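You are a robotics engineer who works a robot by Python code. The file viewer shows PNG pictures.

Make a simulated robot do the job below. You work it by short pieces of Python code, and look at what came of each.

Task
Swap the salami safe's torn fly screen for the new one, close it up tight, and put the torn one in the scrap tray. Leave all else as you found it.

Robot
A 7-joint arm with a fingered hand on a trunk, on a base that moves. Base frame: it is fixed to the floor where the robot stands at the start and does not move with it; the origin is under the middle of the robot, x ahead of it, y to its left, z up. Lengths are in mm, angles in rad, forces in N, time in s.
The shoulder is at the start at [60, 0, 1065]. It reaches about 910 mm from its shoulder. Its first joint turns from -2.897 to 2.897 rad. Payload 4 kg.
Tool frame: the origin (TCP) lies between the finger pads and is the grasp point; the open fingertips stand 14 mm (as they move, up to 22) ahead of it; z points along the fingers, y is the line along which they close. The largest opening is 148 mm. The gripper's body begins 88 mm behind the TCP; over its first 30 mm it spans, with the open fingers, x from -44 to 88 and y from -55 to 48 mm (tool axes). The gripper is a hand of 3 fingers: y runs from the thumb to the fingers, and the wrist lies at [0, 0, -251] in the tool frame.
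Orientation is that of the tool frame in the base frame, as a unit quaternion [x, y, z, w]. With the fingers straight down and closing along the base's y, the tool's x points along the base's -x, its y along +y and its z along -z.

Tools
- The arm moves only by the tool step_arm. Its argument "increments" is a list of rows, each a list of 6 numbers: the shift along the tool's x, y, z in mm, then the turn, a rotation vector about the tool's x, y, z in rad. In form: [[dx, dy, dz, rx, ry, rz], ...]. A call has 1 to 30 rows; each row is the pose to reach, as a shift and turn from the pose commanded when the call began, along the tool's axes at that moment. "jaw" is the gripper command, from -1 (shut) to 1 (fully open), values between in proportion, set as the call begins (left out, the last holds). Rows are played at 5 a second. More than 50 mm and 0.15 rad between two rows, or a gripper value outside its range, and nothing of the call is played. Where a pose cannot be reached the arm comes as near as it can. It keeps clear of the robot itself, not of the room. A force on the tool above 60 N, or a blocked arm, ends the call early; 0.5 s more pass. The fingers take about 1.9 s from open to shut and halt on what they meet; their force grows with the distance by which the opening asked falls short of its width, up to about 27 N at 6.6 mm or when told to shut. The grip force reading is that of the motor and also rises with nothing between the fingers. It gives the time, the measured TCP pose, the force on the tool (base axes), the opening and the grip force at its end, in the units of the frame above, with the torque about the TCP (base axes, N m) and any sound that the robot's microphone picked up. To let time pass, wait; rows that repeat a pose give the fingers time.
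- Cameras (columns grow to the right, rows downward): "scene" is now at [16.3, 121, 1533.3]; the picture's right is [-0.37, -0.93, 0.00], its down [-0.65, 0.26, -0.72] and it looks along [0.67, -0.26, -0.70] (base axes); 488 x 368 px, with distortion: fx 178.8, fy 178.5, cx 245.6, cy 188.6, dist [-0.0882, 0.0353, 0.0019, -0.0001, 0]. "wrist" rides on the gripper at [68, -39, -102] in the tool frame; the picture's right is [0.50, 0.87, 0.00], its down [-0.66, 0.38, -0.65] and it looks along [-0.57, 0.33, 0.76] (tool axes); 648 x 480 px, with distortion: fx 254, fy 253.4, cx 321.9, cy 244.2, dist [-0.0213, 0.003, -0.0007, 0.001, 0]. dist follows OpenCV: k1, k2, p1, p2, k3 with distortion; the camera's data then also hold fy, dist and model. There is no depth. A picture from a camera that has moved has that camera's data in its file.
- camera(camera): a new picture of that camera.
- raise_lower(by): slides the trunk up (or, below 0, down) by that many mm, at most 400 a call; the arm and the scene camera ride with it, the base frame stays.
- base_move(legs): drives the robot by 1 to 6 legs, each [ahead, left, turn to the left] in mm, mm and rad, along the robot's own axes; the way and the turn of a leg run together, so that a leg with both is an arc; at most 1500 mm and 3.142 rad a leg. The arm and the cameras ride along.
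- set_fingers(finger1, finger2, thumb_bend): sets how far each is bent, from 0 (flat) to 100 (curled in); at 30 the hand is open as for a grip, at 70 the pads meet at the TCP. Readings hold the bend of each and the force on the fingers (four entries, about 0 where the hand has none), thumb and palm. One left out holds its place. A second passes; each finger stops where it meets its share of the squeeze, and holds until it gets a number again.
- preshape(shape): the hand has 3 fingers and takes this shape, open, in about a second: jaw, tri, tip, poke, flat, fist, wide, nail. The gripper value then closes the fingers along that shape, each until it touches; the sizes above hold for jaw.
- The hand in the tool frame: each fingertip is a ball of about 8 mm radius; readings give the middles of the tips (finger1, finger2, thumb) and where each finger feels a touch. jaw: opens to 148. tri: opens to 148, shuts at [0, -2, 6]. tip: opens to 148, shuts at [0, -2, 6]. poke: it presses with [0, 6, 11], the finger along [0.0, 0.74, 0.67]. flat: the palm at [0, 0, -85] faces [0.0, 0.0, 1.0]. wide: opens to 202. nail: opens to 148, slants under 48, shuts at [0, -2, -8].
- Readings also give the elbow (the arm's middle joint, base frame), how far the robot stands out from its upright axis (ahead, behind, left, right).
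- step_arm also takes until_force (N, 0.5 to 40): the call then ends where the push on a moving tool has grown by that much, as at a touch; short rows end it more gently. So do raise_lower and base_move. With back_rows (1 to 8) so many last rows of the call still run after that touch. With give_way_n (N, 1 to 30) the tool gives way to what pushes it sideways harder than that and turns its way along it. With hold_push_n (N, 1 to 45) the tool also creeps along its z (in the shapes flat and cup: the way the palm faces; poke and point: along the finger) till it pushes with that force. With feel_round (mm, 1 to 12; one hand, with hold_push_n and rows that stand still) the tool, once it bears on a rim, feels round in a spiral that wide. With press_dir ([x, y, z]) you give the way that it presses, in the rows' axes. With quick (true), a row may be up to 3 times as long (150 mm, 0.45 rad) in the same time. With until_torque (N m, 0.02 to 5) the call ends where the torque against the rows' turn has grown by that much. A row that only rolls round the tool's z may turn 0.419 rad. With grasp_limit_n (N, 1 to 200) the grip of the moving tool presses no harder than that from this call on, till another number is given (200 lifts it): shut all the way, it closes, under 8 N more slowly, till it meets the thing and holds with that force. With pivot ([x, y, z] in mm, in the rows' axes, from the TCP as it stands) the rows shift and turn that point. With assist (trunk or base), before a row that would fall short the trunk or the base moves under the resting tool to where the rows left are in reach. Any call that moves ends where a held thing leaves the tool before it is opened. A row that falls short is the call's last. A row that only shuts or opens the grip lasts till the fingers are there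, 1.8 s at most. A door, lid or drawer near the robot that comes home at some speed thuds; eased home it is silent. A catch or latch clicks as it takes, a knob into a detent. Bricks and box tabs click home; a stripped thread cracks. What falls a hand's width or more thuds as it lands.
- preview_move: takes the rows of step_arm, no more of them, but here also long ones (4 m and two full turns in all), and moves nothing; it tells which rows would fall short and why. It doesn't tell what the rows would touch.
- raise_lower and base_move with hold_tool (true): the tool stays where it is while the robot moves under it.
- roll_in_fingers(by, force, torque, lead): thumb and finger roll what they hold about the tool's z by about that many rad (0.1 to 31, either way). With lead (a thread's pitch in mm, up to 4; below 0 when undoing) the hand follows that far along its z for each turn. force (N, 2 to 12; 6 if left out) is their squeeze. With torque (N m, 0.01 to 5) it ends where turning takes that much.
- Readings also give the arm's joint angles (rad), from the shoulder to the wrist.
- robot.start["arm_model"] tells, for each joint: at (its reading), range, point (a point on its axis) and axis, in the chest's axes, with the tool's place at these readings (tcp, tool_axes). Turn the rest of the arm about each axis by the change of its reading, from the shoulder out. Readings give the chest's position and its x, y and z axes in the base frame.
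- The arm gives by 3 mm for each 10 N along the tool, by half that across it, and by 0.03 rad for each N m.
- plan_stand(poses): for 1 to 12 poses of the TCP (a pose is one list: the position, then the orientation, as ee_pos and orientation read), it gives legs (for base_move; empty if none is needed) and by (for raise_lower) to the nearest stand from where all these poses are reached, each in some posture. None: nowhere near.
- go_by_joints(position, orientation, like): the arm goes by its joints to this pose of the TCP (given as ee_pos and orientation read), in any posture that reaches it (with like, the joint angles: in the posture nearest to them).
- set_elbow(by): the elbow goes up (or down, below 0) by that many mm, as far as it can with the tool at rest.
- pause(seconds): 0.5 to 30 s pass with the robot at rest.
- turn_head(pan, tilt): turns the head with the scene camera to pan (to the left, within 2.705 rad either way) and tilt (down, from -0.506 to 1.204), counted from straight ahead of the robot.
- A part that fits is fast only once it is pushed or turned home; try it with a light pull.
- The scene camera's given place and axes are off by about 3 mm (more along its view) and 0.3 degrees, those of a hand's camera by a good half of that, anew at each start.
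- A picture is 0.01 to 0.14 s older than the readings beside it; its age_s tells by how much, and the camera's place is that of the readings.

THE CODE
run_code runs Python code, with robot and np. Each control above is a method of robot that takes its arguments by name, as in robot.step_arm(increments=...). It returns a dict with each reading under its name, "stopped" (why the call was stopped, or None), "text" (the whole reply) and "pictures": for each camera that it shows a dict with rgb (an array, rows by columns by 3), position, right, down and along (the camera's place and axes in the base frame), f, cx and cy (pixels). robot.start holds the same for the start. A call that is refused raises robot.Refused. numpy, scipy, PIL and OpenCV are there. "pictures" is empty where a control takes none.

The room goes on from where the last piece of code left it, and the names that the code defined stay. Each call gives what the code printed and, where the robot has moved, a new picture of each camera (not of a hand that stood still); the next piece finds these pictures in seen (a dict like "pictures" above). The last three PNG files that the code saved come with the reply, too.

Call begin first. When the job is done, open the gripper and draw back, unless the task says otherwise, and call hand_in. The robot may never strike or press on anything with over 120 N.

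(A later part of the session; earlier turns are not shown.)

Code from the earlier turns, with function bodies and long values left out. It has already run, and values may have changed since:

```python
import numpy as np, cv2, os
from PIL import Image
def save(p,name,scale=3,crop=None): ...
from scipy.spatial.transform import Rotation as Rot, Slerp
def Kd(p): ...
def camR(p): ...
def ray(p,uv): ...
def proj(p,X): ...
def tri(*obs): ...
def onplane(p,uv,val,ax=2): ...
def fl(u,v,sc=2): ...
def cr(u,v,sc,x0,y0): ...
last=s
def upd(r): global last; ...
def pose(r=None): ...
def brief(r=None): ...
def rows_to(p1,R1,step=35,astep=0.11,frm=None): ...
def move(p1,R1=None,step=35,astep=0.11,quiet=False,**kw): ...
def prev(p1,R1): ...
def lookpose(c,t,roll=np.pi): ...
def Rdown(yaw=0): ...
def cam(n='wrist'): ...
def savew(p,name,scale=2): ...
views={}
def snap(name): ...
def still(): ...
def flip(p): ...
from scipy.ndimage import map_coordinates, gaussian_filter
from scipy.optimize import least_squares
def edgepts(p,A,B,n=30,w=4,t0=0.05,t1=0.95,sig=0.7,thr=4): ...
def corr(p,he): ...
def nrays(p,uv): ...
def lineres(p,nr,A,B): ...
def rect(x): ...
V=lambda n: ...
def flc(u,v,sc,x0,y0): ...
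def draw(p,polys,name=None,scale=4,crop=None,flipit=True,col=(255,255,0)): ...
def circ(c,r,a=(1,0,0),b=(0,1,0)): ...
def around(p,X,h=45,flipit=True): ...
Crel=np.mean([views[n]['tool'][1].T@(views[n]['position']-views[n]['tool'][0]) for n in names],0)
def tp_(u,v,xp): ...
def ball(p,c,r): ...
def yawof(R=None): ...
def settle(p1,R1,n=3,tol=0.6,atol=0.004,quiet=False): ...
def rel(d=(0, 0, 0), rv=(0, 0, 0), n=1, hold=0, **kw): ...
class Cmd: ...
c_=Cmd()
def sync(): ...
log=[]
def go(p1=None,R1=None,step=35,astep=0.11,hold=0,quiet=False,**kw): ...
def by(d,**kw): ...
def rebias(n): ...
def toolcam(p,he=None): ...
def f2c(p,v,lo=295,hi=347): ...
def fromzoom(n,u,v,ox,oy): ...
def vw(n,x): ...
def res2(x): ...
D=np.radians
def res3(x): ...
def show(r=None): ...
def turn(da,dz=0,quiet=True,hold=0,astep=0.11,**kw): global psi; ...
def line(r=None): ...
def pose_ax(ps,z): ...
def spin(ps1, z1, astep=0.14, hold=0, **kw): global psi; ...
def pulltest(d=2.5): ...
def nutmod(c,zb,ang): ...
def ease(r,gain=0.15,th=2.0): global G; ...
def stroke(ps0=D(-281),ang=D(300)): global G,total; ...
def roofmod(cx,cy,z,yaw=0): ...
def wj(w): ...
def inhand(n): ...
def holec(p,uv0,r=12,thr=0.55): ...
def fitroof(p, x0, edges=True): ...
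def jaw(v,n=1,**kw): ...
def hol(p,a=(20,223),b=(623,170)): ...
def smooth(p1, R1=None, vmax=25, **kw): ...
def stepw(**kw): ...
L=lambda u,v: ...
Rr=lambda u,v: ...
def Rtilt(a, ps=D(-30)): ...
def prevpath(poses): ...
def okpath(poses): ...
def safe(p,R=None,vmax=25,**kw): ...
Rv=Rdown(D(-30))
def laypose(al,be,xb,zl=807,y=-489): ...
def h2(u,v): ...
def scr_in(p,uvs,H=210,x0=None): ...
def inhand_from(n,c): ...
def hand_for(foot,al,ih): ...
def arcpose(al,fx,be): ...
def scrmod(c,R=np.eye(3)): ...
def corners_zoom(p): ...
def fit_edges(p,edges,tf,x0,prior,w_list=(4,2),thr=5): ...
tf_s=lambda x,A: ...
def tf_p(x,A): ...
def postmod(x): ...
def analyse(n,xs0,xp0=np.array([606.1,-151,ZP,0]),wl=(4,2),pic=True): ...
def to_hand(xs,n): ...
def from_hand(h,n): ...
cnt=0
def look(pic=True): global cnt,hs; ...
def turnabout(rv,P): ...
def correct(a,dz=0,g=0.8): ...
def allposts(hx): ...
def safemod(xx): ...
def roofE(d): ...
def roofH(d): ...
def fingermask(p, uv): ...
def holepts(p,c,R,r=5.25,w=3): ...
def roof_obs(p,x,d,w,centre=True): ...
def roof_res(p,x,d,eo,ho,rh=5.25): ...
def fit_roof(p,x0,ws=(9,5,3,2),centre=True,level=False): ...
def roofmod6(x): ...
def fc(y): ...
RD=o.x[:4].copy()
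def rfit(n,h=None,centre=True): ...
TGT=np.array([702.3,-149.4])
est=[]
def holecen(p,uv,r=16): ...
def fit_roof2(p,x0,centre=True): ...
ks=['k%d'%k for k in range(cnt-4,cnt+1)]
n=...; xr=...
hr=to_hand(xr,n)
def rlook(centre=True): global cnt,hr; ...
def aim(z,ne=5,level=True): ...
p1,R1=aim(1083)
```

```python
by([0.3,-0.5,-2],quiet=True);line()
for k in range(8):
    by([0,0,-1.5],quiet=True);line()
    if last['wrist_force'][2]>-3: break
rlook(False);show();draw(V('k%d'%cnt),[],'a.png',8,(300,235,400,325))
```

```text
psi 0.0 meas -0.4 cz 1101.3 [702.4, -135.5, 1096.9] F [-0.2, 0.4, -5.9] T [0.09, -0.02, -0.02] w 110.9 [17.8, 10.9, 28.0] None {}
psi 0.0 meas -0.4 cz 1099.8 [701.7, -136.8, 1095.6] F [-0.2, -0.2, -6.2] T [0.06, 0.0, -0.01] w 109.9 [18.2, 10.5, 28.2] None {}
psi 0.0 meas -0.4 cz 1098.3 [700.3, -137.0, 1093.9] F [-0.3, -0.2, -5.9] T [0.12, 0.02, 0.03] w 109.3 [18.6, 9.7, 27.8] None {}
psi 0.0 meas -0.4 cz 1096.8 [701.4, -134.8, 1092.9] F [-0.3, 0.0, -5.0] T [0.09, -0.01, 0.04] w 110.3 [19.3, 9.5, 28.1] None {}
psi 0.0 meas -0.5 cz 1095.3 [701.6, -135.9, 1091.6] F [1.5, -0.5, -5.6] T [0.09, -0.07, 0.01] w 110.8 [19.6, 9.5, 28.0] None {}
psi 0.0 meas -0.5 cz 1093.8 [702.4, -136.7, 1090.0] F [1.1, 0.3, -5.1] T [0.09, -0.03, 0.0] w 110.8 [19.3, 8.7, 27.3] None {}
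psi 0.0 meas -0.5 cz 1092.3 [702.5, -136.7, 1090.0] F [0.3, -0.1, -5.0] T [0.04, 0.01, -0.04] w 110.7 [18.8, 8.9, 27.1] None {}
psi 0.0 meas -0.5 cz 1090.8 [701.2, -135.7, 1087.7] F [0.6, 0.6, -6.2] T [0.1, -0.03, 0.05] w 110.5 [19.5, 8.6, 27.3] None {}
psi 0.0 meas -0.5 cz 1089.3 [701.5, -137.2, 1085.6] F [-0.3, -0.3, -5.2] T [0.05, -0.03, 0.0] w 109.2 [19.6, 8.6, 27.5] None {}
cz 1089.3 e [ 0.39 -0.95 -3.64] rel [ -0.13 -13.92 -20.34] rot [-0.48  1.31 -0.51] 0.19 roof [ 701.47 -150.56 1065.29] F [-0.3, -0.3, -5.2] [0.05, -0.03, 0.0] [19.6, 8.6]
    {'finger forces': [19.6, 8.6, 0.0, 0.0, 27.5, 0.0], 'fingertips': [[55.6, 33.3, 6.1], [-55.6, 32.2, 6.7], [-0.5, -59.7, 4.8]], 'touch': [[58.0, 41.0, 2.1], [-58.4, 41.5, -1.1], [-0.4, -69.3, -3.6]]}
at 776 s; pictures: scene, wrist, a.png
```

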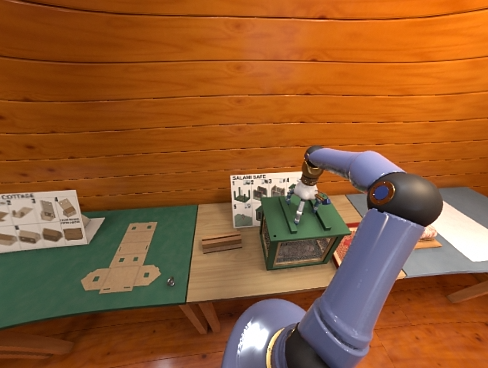

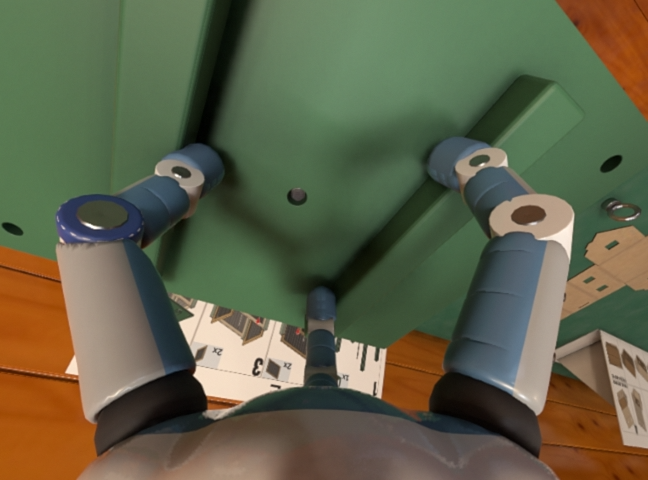

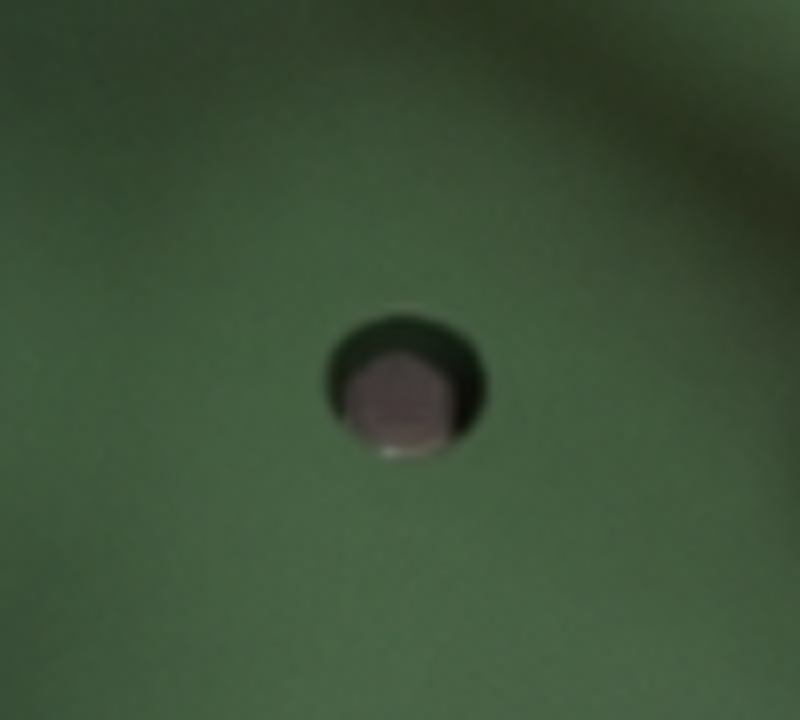

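```python
rel_,rv=est[-1][1],est[-1][2]
Q=Rot.from_rotvec([0,0,D(0.07)]).as_matrix()@Rot.from_rotvec(rv).as_matrix().T
go(c_.p+rel_-Q@rel_+[0.3,0.5,0],Q@c_.R,astep=0.015,quiet=True);rlook(False)
for k in range(14):
    by([0,0,-1.5],quiet=True);line()
    F=np.array(last['wrist_force'])
    if F[2]>0.5 or np.linalg.norm(F[:2])>6: break
rlook(False);show();draw(V('k%d'%cnt),[],'a.png',8,(300,235,400,325))
```

```text
cz 1089.4 e [ 0.84 -1.45 -3.48] rel [  0.84 -13.24 -20.38] rot [ 0.09 -0.37  0.1 ] 0.19 roof [ 702.59 -150.06 1065.52] F [-0.2, -0.4, -4.1] [0.07, 0.01, 0.02] [18.9, 8.9]
psi 0.0 meas 0.0 cz 1087.9 [701.4, -135.3, 1083.8] F [-0.6, -0.3, -6.0] T [0.07, -0.01, -0.02] w 109.4 [18.7, 8.9, 26.9] None {}
psi 0.0 meas 0.0 cz 1086.4 [701.1, -135.4, 1082.8] F [-1.0, -0.5, -5.0] T [0.05, 0.02, 0.02] w 109.2 [19.1, 9.2, 27.6] None {}
psi 0.0 meas 0.0 cz 1084.9 [700.3, -134.7, 1083.2] F [0.4, -0.3, -5.4] T [0.05, 0.01, 0.01] w 111.1 [18.8, 9.8, 27.5] None {}
psi 0.0 meas 0.1 cz 1083.4 [700.7, -135.5, 1080.5] F [0.3, 0.3, -5.0] T [0.05, -0.02, 0.03] w 110.3 [19.3, 9.6, 28.1] None {}
psi 0.0 meas 0.1 cz 1081.9 [701.2, -134.8, 1080.5] F [1.2, -0.5, -5.5] T [0.08, -0.07, 0.1] w 109.2 [18.1, 10.6, 27.8] None {}
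psi 0.0 meas 0.2 cz 1080.4 [699.8, -135.3, 1077.3] F [1.6, 0.7, -5.2] T [0.01, -0.08, 0.15] w 110.6 [18.1, 10.7, 27.7] None {}
psi 0.0 meas 0.2 cz 1078.9 [701.0, -137.1, 1075.8] F [-0.1, 0.5, -5.2] T [0.07, -0.02, 0.06] w 111.3 [17.6, 10.8, 27.3] None {}
psi 0.0 meas 0.2 cz 1077.4 [699.6, -136.1, 1074.9] F [0.6, 0.8, -1.9] T [-0.04, 0.03, 0.05] w 111.2 [17.7, 10.9, 27.9] None {}
psi 0.0 meas 0.2 cz 1075.9 [699.7, -136.1, 1074.7] F [-0.5, 0.2, 0.1] T [-0.05, 0.03, 0.08] w 110.0 [17.6, 11.0, 28.1] None {}
psi 0.0 meas 0.2 cz 1074.4 [699.7, -136.1, 1074.6] F [-0.3, -0.7, 6.4] T [0.05, 0.17, 0.15] w 110.0 [18.4, 11.2, 28.9] None {}
cz 1074.4 e [-0.49 -0.57  0.63] rel [  0.92 -13.34 -20.37] rot [ 0.07 -0.04  0.06] 0.19 roof [ 701.34 -149.27 1054.65] F [-0.3, -0.7, 6.4] [0.05, 0.17, 0.15] [18.4, 11.2]
    {'finger forces': [18.4, 11.2, 0.0, 0.0, 28.9, 0.0], 'fingertips': [[57.9, 33.1, 4.6], [-57.6, 32.7, 6.3], [-0.5, -59.7, 4.8]], 'touch': [[60.8, 41.2, 2.5], [-59.4, 41.4, 0.0], [0.0, -70.0, -4.2]]}
at 785 s; pictures: scene, wrist, a.png
```

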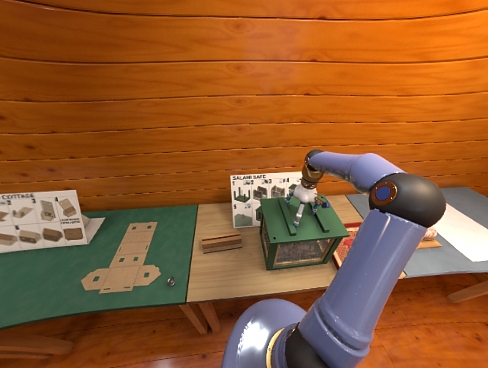

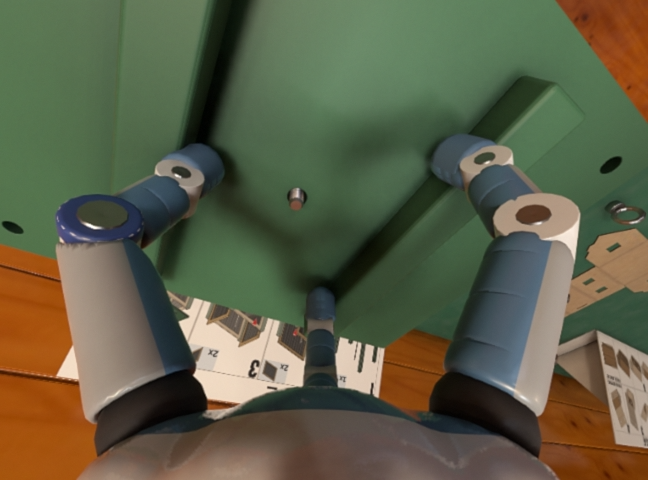

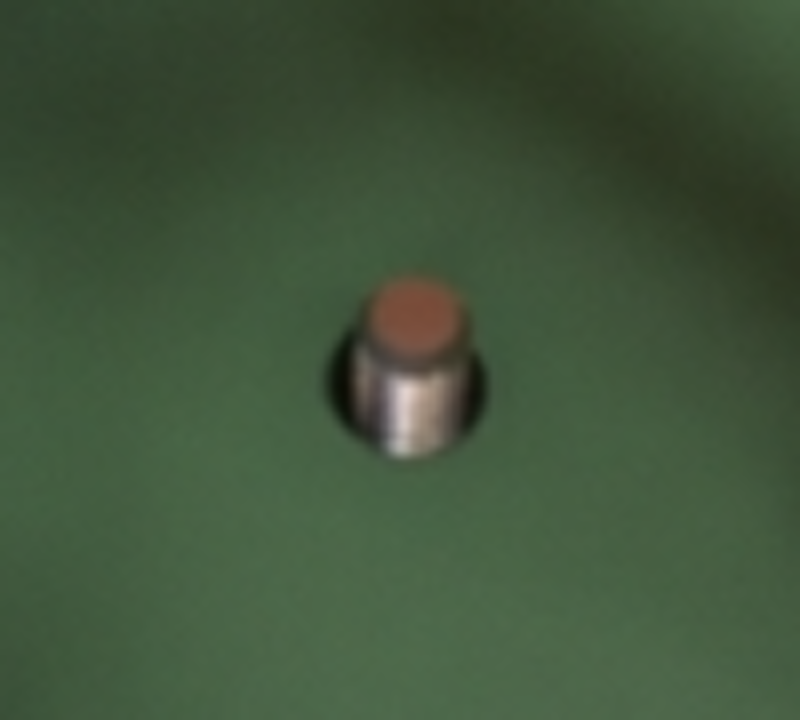

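```python
by([0,0,1.5],quiet=True)
for w in (110,104,96):
    jaw(wj(w),2);line()
by([0,0,60],step=12,quiet=True)
go([640,-150,1220],Rv,hold=2,quiet=True);snap('u0')
f=fit_roof(V('u0'),[702.3,-149.4,1055,0,0,0],centre=False);print(f[0][:3],np.degrees(f[0][3:]),f[3])
draw(V('u0'),[],'a.png',3,(120,200,540,460))
jaw(wj(50),1)
safe([570,400,1180],Rv,vmax=35);safe([570,434,930],Rv,vmax=35);log.clear()
for k in range(5): by([0,0,-9],quiet=True)
rebias(5);go([570,434,875],Rv,hold=2,quiet=True);snap('u1')
draw(V('u1'),nutmod((570,434),801,D(-30)),'b.png',6,(240,220,420,370))
```

```text
psi 0.0 meas 0.4 cz 1075.9 [699.6, -136.0, 1074.4] F [2.2, -1.3, 3.0] T [0.05, 0.29, 0.18] w 108.7 [15.4, 10.5, 25.2] None {}
psi 0.0 meas 0.0 cz 1073.2 [700.9, -136.2, 1073.2] F [-0.2, 0.3, -0.6] T [-0.03, 0.01, -0.01] w 100.8 [0.0, 0.0, 0.0] stopped in row 1: the held thing left the tool; the commanded pose is now the measured one {}
psi 0.0 meas 0.0 cz 1073.2 [699.2, -136.3, 1078.0] F [0.4, 0.7, -0.4] T [0.05, -0.02, 0.01] w 95.2 [0.0, 0.1, 0.0] None {}
[ 701.26 -151.75 1054.78] [0.38 0.25 0.12] 0.18506055852692804
psi 0.0 meas -29.8 cz 1180.0 [569.0, 400.2, 1181.9] F [0.7, 0.2, -0.1] T [-0.02, -0.01, -0.04] w 48.1 [0.0, 0.0, 0.0] None {}
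psi 0.0 meas -29.8 cz 930.0 [568.2, 432.9, 931.0] F [-0.4, -0.1, 0.1] T [0.01, -0.01, -0.01] w 48.1 [0.0, 0.0, 0.1] None {}
bias [-2.58 -0.4   0.8 ] [-0.07  0.18  0.23]
at 807 s; pictures: scene, wrist, a.png, b.png
```

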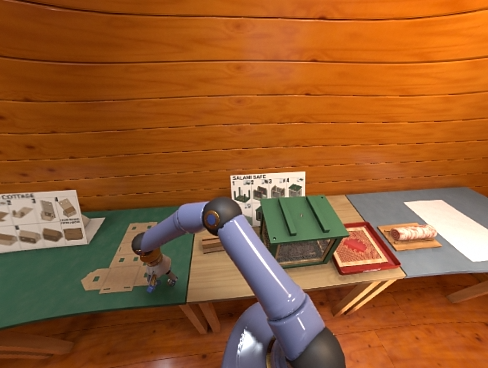

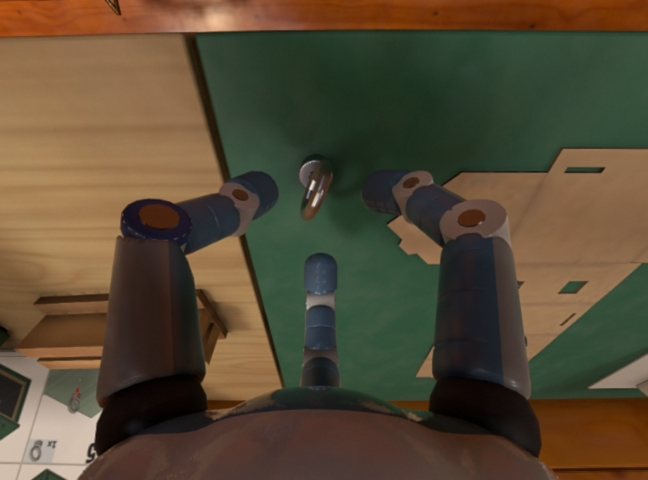

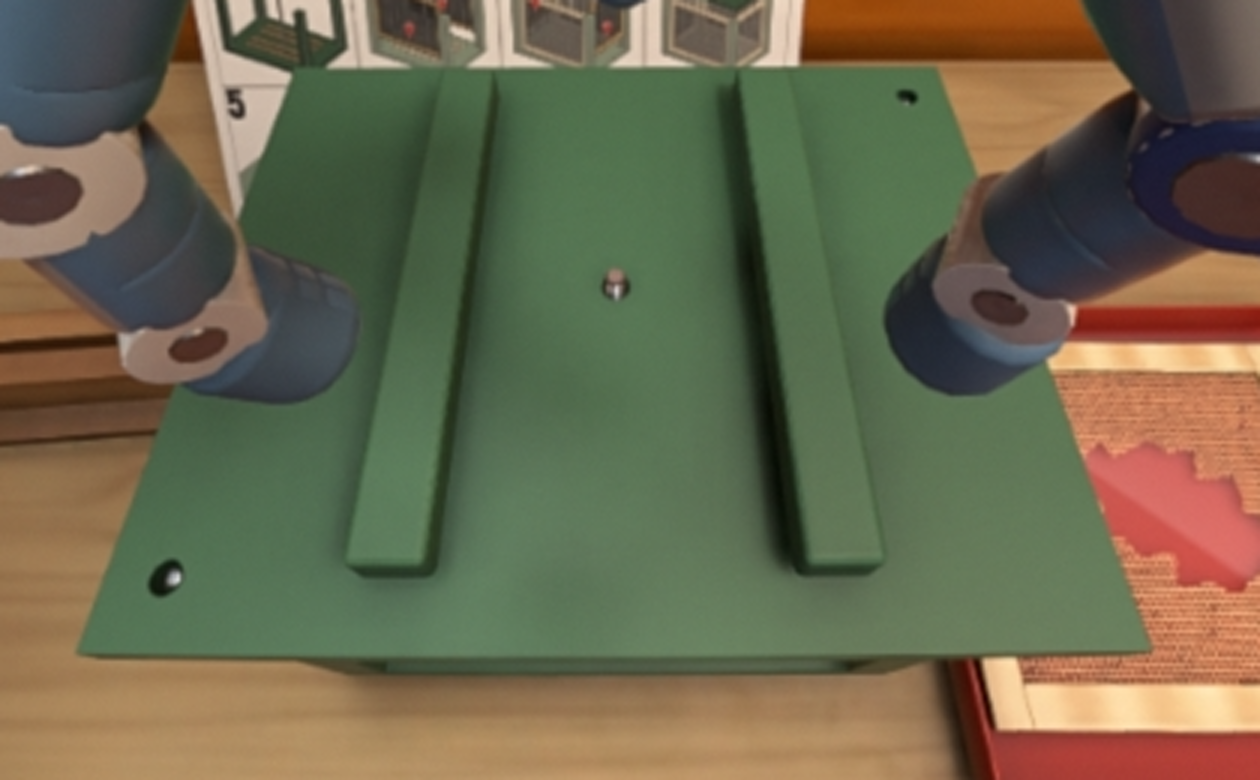

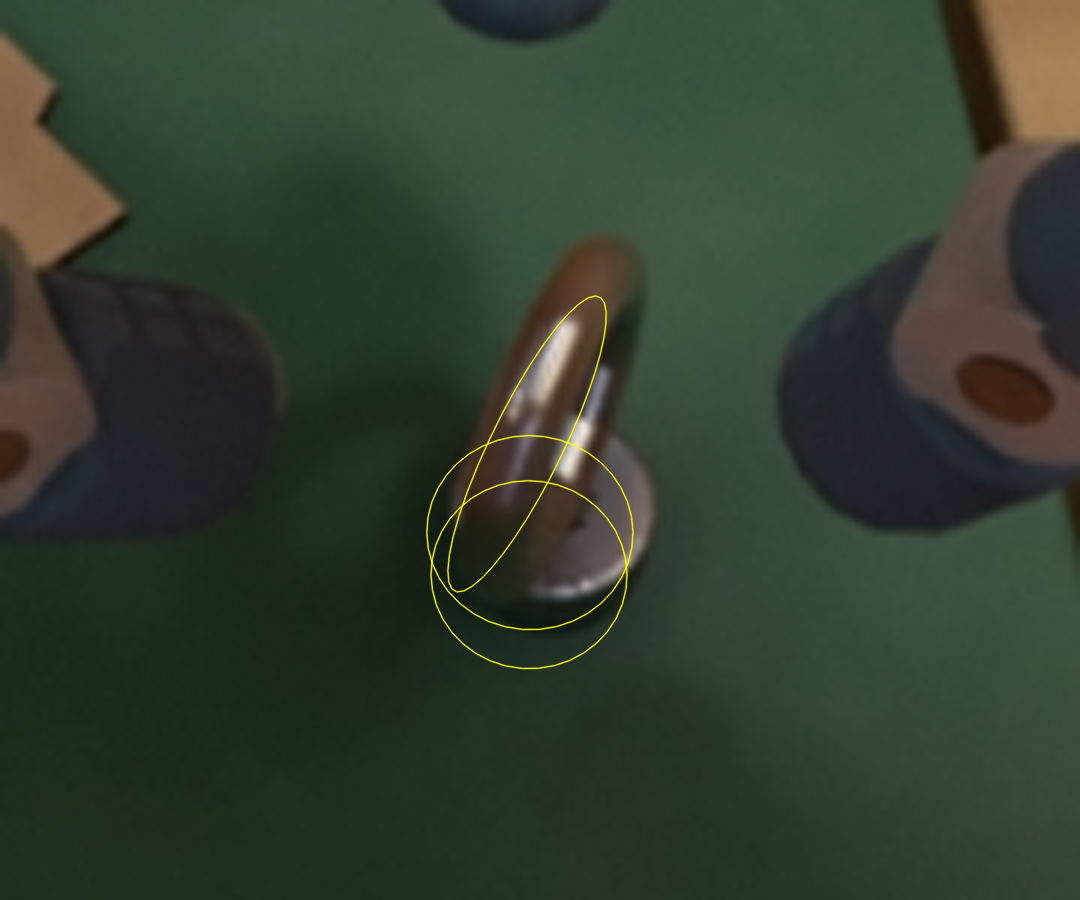

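```python
c0=onplane(V('u1'),flc(554,505,6,240,220),813);print(c0)
Ru=Rdown(D(-26))
go([c0[0],c0[1],830],Ru,step=8,hold=2,quiet=True);line();snap('u2')
draw(V('u2'),nutmod(c0,801,D(-26)),'a.png',6,(240,190,420,340))
```

```text
[572.86 431.08 813.  ]
psi 0.0 meas -26.3 cz 830.0 [571.5, 430.2, 828.4] F [-0.1, -0.3, 0.1] T [0.0, -0.01, 0.01] w 48.1 [0.0, 0.0, 0.0] None {}
at 808 s; pictures: scene, wrist, a.png
```

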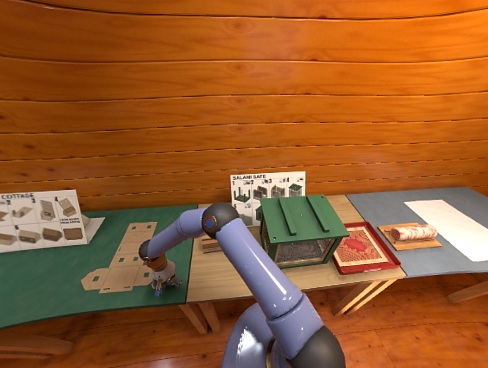

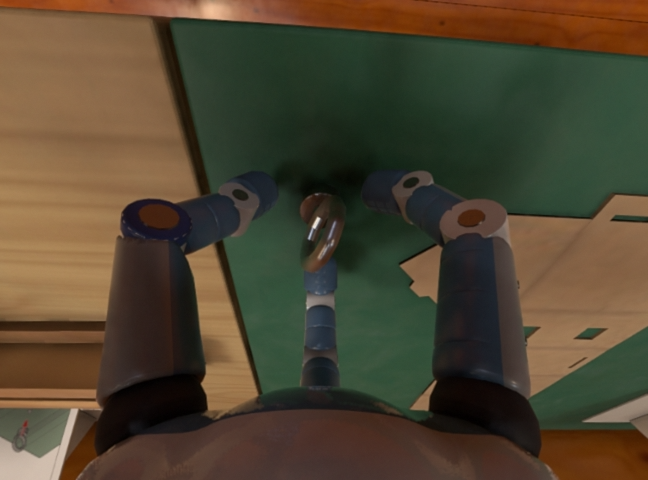

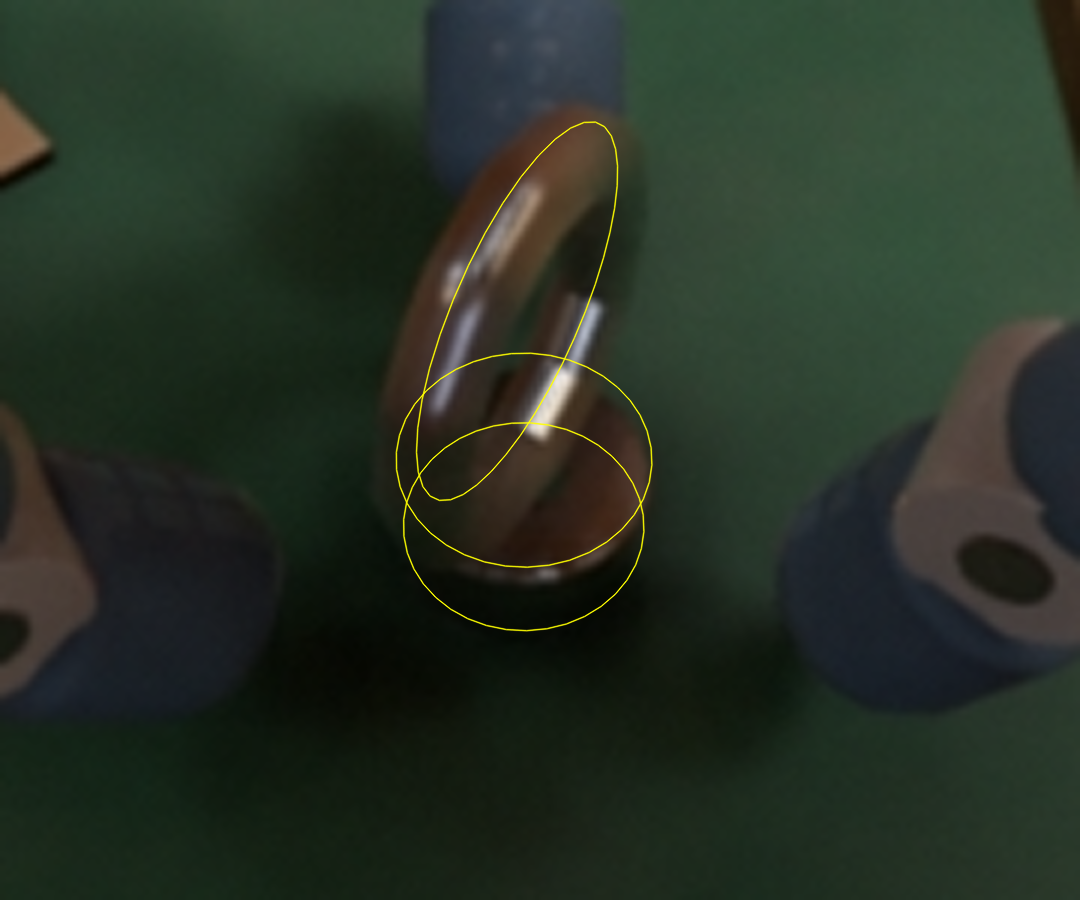

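```python
go(c_.p+[0,0,-10],step=5,jaw=wj(36),hold=1,quiet=True);line()
for k in range(10):
    r=by([0,0,-0.8],hold=1,quiet=True)
    if r['wrist_force'][2]>1.3 or max(r['finger forces'])>0.7: break
line();by([0,0,1.2],quiet=True,hold=1);line()
jaw(-1,3,grasp_limit_n=4);still();line();show();snap('u3')
jaw(-1,2,grasp_limit_n=14);still();line();show();snap('u4')
by([0,0,12],step=4,quiet=True);by([0,0,30],step=10,quiet=True);still();line();show();snap('u5')
Image.fromarray(np.hstack([draw(views[n],[],None,4,(260,160,390,310)) for n in('u3','u4','u5','nutfree')])).save('a.png')
```

```text
psi 0.0 meas -26.3 cz 820.0 [572.2, 431.0, 819.9] F [-0.4, 0.3, -0.3] T [0.03, -0.03, -0.02] w 35.2 [0.0, 0.0, 0.0] None {}
psi 0.0 meas -26.3 cz 813.6 [572.4, 430.2, 814.9] F [0.4, 0.7, 2.5] T [0.0, 0.01, -0.02] w 35.5 [1.0, 0.4, 0.9] None {}
psi 0.0 meas -26.3 cz 814.8 [572.5, 430.1, 814.8] F [0.4, 0.8, 2.3] T [-0.02, -0.01, 0.0] w 36.3 [0.3, 1.1, 1.0] None {}
psi 0.0 meas -26.0 cz 814.8 [572.4, 430.0, 814.8] F [0.9, 0.6, 1.8] T [-0.01, 0.03, 0.01] w 19.0 [4.2, 3.6, 4.5] None {}
    {'finger forces': [4.2, 3.6, 0.1, 0.0, 4.5, 0.0], 'fingertips': [[15.7, 9.6, 6.3], [-16.2, 8.8, 6.2], [0.2, -16.2, 5.3]], 'touch': [[10.4, 6.2, 7.4], [-9.6, 7.4, 5.4], [0.3, -12.1, 7.4]]}
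psi 0.0 meas -26.0 cz 814.8 [572.3, 429.9, 814.4] F [-0.3, -0.8, -0.4] T [-0.02, 0.0, 0.01] w 19.5 [11.3, 11.8, 12.0] None {}
    {'finger forces': [11.3, 11.8, 0.0, 0.0, 12.0, 0.0], 'fingertips': [[15.4, 7.7, 5.3], [-14.4, 8.7, 4.9], [-0.1, -14.6, 5.6]], 'touch': [[9.9, 6.8, 5.6], [-10.3, 5.5, 5.8], [-1.1, -11.6, 6.0]]}
psi 0.0 meas -26.0 cz 856.8 [571.5, 430.4, 855.2] F [0.0, 1.1, -1.4] T [-0.03, 0.0, 0.02] w 19.4 [11.9, 12.8, 11.4] None {}
    {'finger forces': [11.9, 12.8, 0.1, 0.1, 11.4, 0.0], 'fingertips': [[15.9, 8.4, 5.0], [-14.9, 8.1, 5.2], [-0.1, -14.6, 5.6]], 'touch': [[9.5, 6.6, 4.8], [-9.5, 6.0, 5.0], [0.0, -10.5, 4.9]]}
at 820 s; pictures: scene, wrist
```

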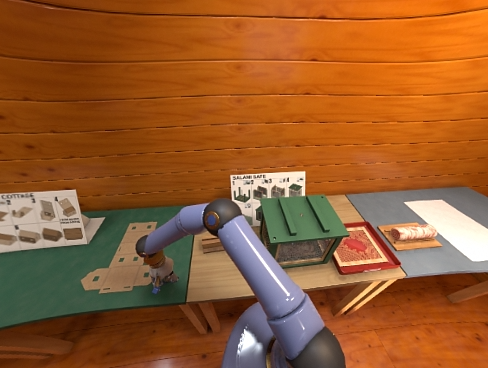

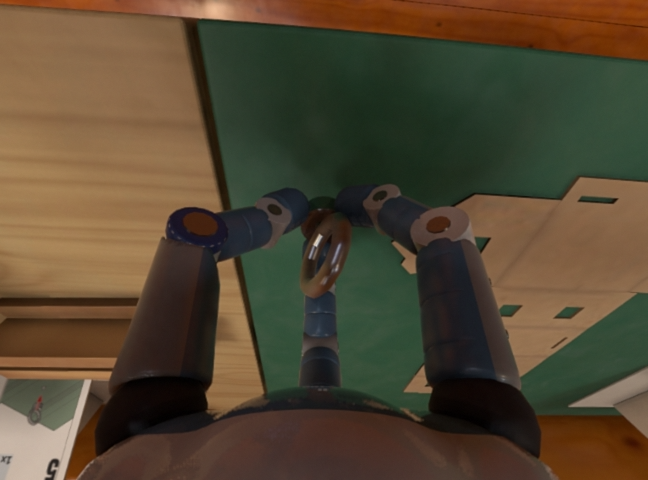

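```python
safe([571,430,1160],vmax=35);safe([702,-149,1150],Rdown(D(30)),vmax=35);log.clear();psi=D(30)
for k in range(5): by([0,0,-9],quiet=True)
rebias(5);go([702.3,-149.5,1095],Rdown(D(30)),hold=2,quiet=True);snap('v0');line();show();print(last['joint angles'])
Image.fromarray(np.hstack([draw(views[n],[],None,4,(270,160,380,320)) for n in('u4','u5','v0','nutfree')])).save('c.png')
```

```text
psi 0.0 meas -26.0 cz 1160.0 [572.6, 431.6, 1159.5] F [0.0, -0.9, -0.7] T [0.0, 0.0, 0.04] w 19.4 [11.7, 12.6, 11.2] None {}
psi 0.0 meas 29.5 cz 1150.0 [700.6, -148.5, 1149.5] F [-0.3, 0.0, -0.9] T [-0.03, 0.01, -0.02] w 18.8 [12.0, 13.3, 11.1] None {}
bias [-1.26  1.02  1.46] [-0.16  0.05 -0.22]
psi 30.0 meas 30.1 cz 1095.0 [703.6, -150.7, 1093.9] F [0.4, 0.4, -0.2] T [-0.01, 0.01, -0.03] w 18.6 [11.7, 14.6, 11.2] None {}
    {'finger forces': [11.7, 14.6, 0.0, 0.0, 11.2, 0.1], 'fingertips': [[13.4, 9.3, 5.6], [-15.2, 9.2, 5.7], [-0.1, -14.6, 5.6]], 'touch': [[10.1, 7.0, 5.8], [-11.4, 7.3, 5.1], [-0.6, -9.6, 5.0]]}
[1.141, 0.773, 1.29, 1.611, -0.757, 1.346, -1.845]
at 833 s; pictures: scene, wrist, c.png
```

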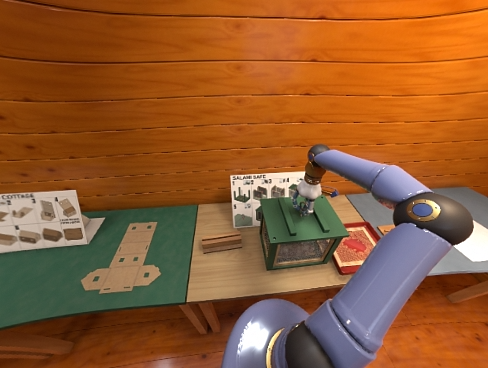

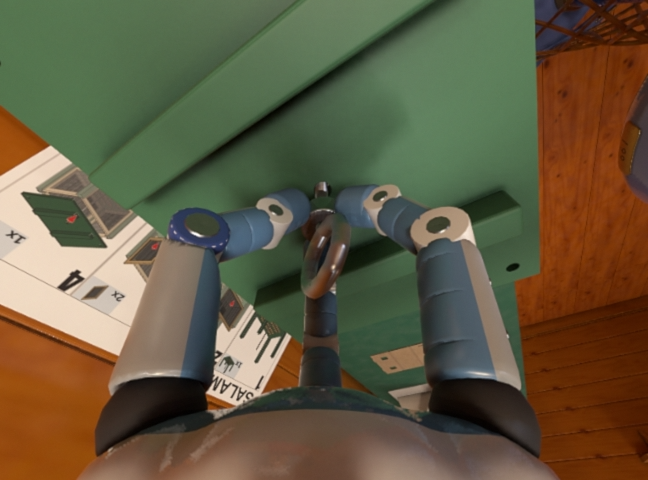

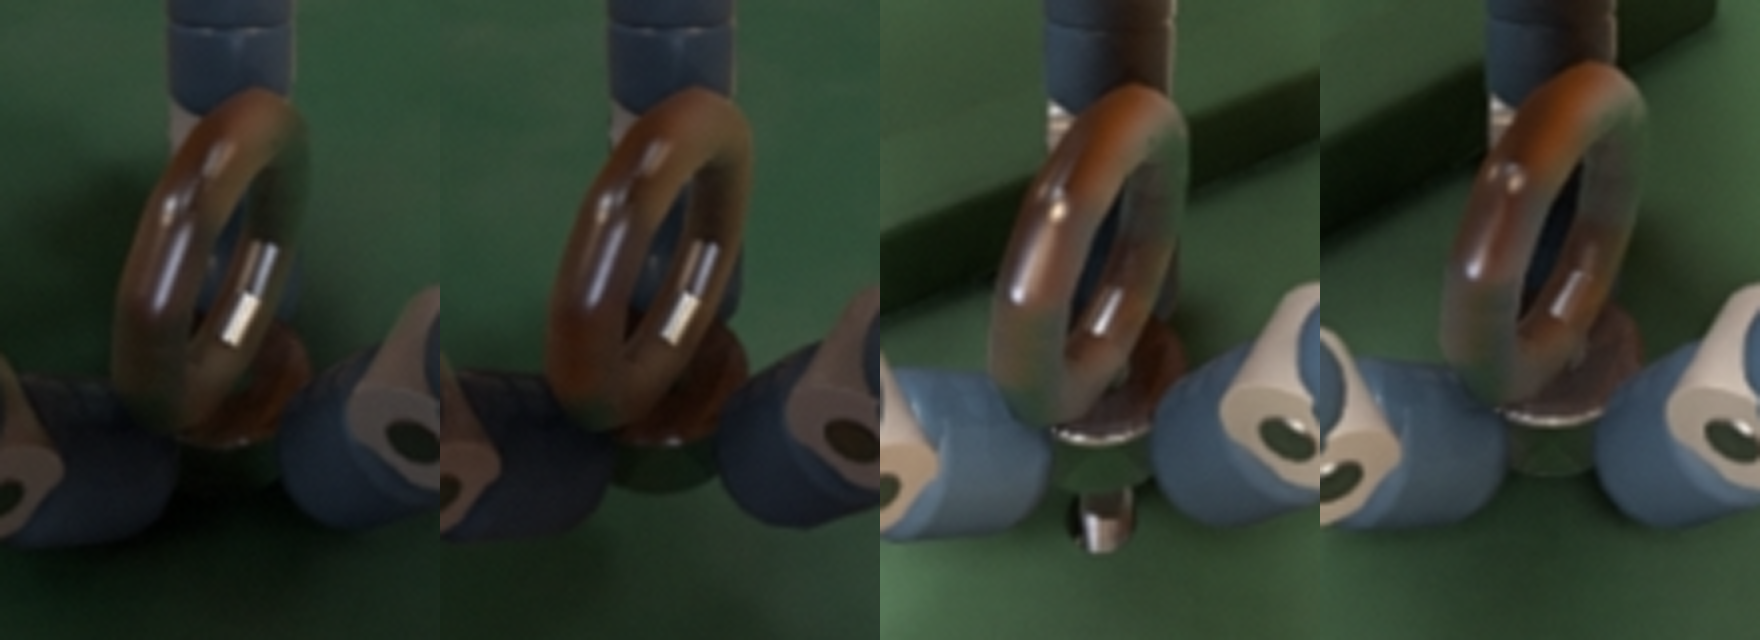

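```python
T=toolcam(views['v0'])
def zz(u,v,k): return flc(u-440*k,v,4,270,160)
b=onplane(T,zz(1102,491,2),13.5);t=onplane(T,zz(1102,441,2),1.5)
fw=np.array([-0.866,0.5,0])
print('collar centre in tool',b+12*fw,t+12*fw)
def rodrel(n):
    p=V(n);tp,tR=views[n]['tool'];tcam=views[n]['position']-tR@Crel
    global fingermask
    f=fit_roof(p,[702.3,-149.5,1055,0,0,0],ws=(5,3,2),centre=False,level=True)
    print(n,'roof',f[0][:3],round(f[3],2),[(i,len(a)) for i,a in f[1]],len(f[2]),'rel',f[0][:3]-tcam,'tool',tR.T@(f[0][:3]-tcam));return f[0][:3]-tcam
for n in ['v0','n7','nutfree']: rodrel(n)
print('hole front edge',onplane(T,zz(1103,553,2),1093.9-1055)+5*fw)
draw(V('v0'),[circ((702.3,-149.5,1055),5)],'a.png',12,(295,250,355,310))
```

```text
collar centre in tool [-1.52  2.06 13.5 ] [-1.57  2.07  1.5 ]
v0 roof [ 701.67 -149.5  1054.45] 0.13 [(0, 15), (1, 23)] 0 rel [ -0.9    1.62 -39.5 ] tool [-0.01  1.78 39.5 ]
n7 roof [ 703.33 -144.13 1052.52] 0.06 [(0, 21), (1, 26), (2, 18)] 0 rel [  0.36   7.7  -62.52] tool [-2.82  7.18 62.52]
nutfree roof [ 702.54 -148.87 1054.25] 0.06 [(0, 33), (1, 17), (2, 11)] 0 rel [  1.17   3.47 -22.58] tool [-2.22  2.91 22.58]
hole front edge [ 1.11  0.39 38.9 ]
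at 833 s; pictures: a.png
```

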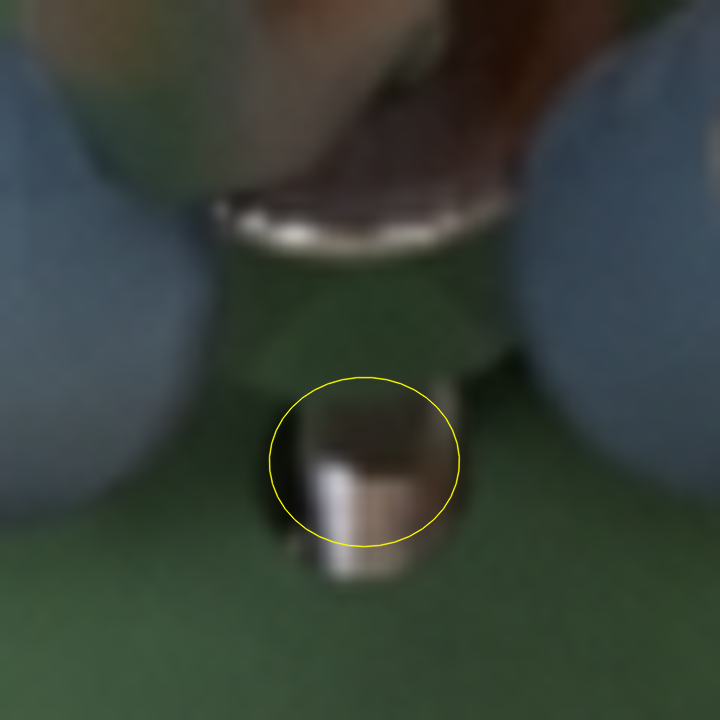

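```python
go([701.4,-150.3,1128],hold=1,quiet=True);ims=[];vs=[]
for z in (1122,1116,1110):
    go([701.4,-150.3,z],hold=2,quiet=True);n='v%d'%z;snap(n);vs.append(n)
    tp,tR=views[n]['tool'];tcam=views[n]['position']-tR@Crel;print(tp,tcam)
    ims.append(draw(V(n),[],None,12,(305,275,350,325)))
Image.fromarray(np.hstack(ims)).save('a.png')
```

```text
[ 700.7 -152.7 1123.1] [ 700.47 -153.72 1121.85]
[ 701.2 -152.3 1117.4] [ 700.87 -153.62 1116.15]
[ 700.9 -154.1 1110. ] [ 701.07 -152.42 1109.45]
at 836 s; pictures: scene, wrist, a.png
```

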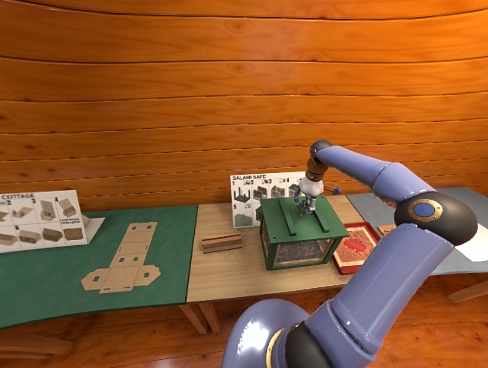

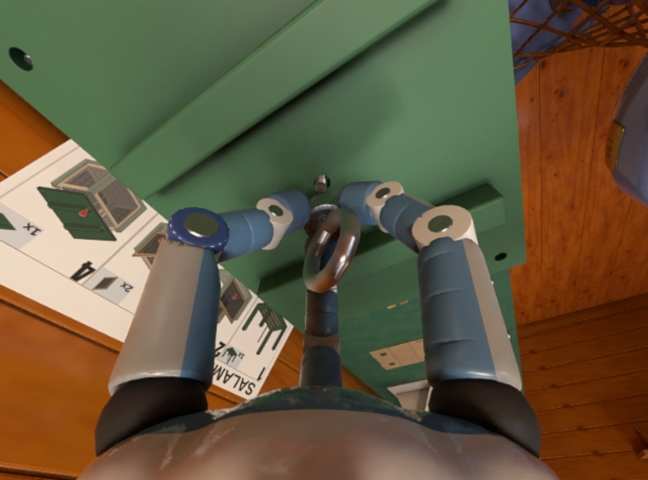

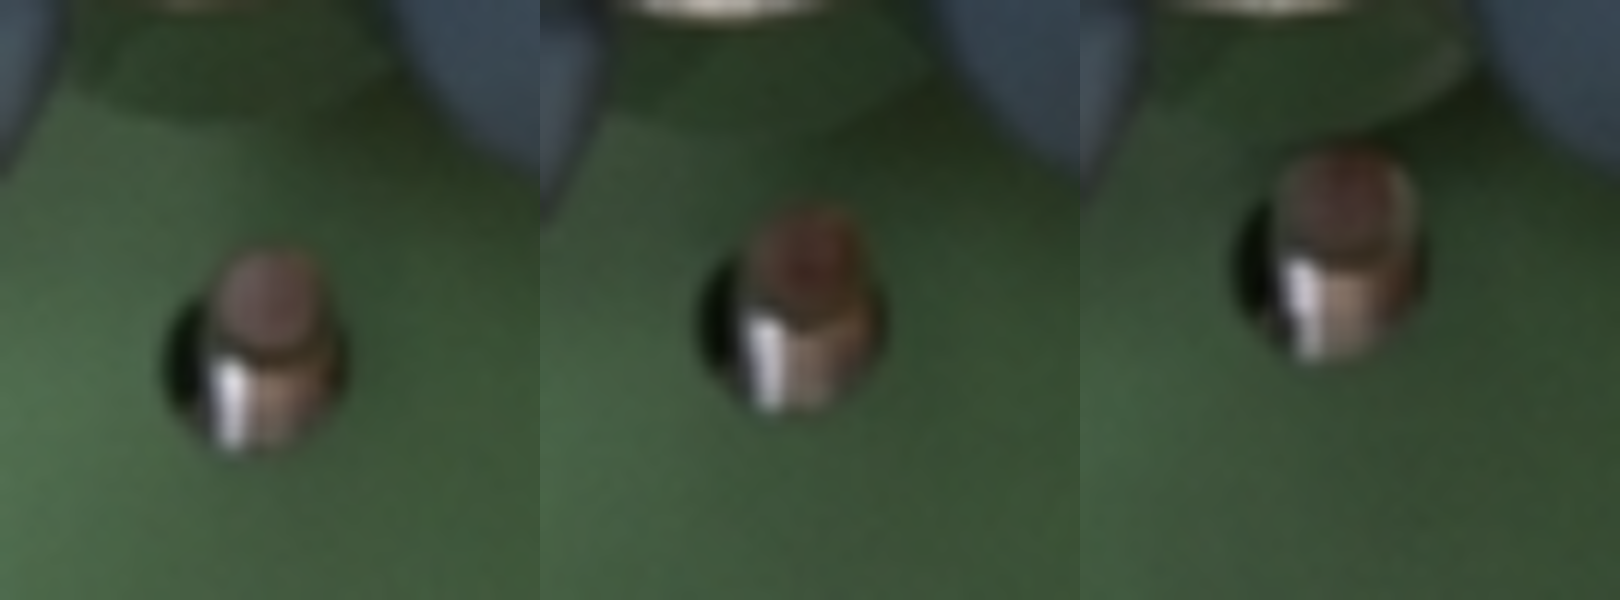

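```python
for z,uv in zip((1122,1116,1110),[(270,293),(808-540,252),(1347-1080,200)]):
    n='v%d'%z;print(onplane(T,flc(*uv,12,305,275),z+0.4-1061.3),onplane(V(n),flc(*uv,12,305,275),1061.3))
show();line()
Image.fromarray(np.hstack([draw(views[n],[],None,4,(270,160,380,320)) for n in['v0']+vs])).save('c.png')
```

```text
[-4.13  2.04 61.1 ] [ 702.81 -149.85 1061.3 ]
[-3.68  1.94 55.1 ] [ 702.86 -149.8  1061.3 ]
[-3.72  2.06 49.1 ] [ 703.  -148.7 1061.3]
    {'finger forces': [14.1, 11.0, 0.0, 0.0, 9.6, 0.0], 'fingertips': [[17.6, 9.0, 5.4], [-13.6, 8.4, 5.5], [0.4, -14.1, 5.5]], 'touch': [[11.7, 6.6, 6.2], [-8.0, 7.0, 5.1], [2.5, -10.3, 5.3]]}
psi 30.0 meas 30.1 cz 1110.0 [700.9, -154.1, 1110.0] F [-0.3, 0.2, -0.2] T [-0.04, -0.03, 0.0] w 19.1 [14.1, 11.0, 9.6] None {}
at 836 s; pictures: c.png
```

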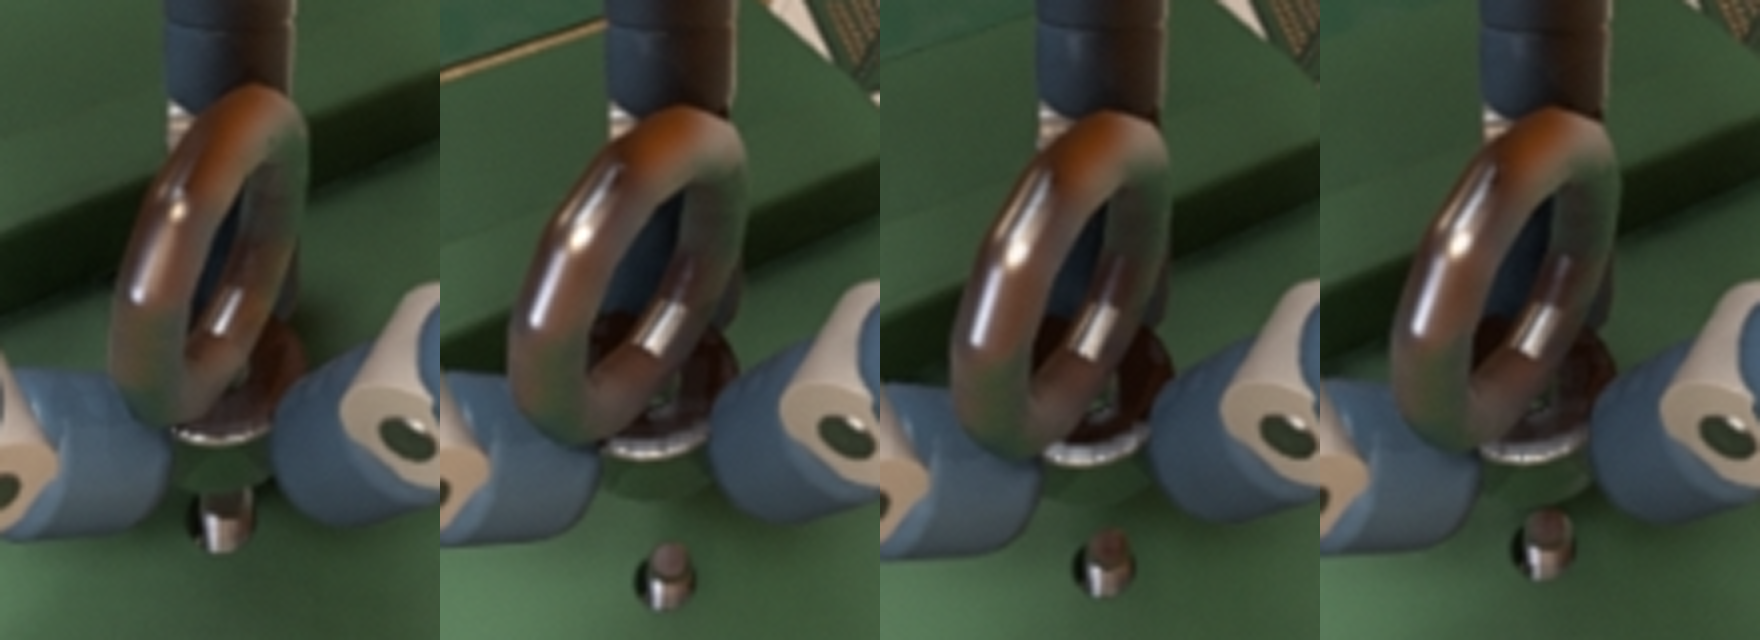

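```python
smooth([738,-148,1100],Rv,vmax=10);psi=D(-30);line();print(last['joint angles'])
go([738,-148,1076],step=5,hold=1,quiet=True);line()
for k in range(12):
    r=by([0,0,-0.8],hold=1,quiet=True)
    if r['wrist_force'][2]>1.3: break
line();show()
jaw(-1,3,grasp_limit_n=2);line();jaw(wj(36),3);by([0,0,1.5],quiet=True,hold=1);line();show();snap('w0')
draw(V('w0'),[circ((702.5,-149.5,1061.3),3.3)]+nutmod((738,-148),1055,D(-30)),'a.png',7,(250,165,400,345))
```

```text
psi -30.0 meas -29.9 cz 1100.0 [736.4, -149.7, 1099.1] F [-1.1, -0.3, -0.5] T [0.01, 0.01, -0.02] w 19.1 [15.4, 10.8, 9.9] None {}
[0.937, 0.712, 1.03, 1.449, -0.611, 1.326, -0.92]
psi -30.0 meas -29.9 cz 1076.0 [737.7, -150.0, 1076.0] F [0.2, -0.8, -1.8] T [0.01, -0.01, 0.0] w 18.1 [15.6, 10.6, 9.8] None {}
psi -30.0 meas -29.9 cz 1068.0 [737.3, -149.1, 1069.3] F [0.4, 0.1, 2.7] T [-0.1, -0.02, -0.04] w 19.1 [16.4, 11.1, 13.2] None {}
    {'finger forces': [16.4, 11.1, 0.0, 0.1, 13.2, 0.1], 'fingertips': [[15.6, 9.0, 5.2], [-13.3, 8.6, 5.1], [0.2, -14.6, 4.7]], 'touch': [[11.2, 7.6, 4.9], [-8.8, 7.3, 6.2], [2.4, -10.1, 7.0]]}
psi -30.0 meas -29.9 cz 1068.0 [737.2, -148.2, 1069.5] F [0.6, 1.0, 3.3] T [0.0, 0.05, -0.01] w 20.0 [5.0, 1.5, 5.7] None {}
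psi -30.0 meas -29.9 cz 1069.5 [737.2, -148.3, 1069.3] F [-0.2, -0.6, 0.5] T [-0.01, -0.01, 0.01] w 34.7 [0.0, 0.0, 0.4] None {}
    {'finger forces': [0.0, 0.0, 0.1, 0.1, 0.4, 0.1], 'fingertips': [[22.7, 12.0, 5.8], [-22.7, 13.6, 6.2], [-0.3, -26.5, 5.2]], 'touch': [None, None, [-1.4, -28.0, 15.9]]}
at 856 s; pictures: scene, wrist, a.png
```

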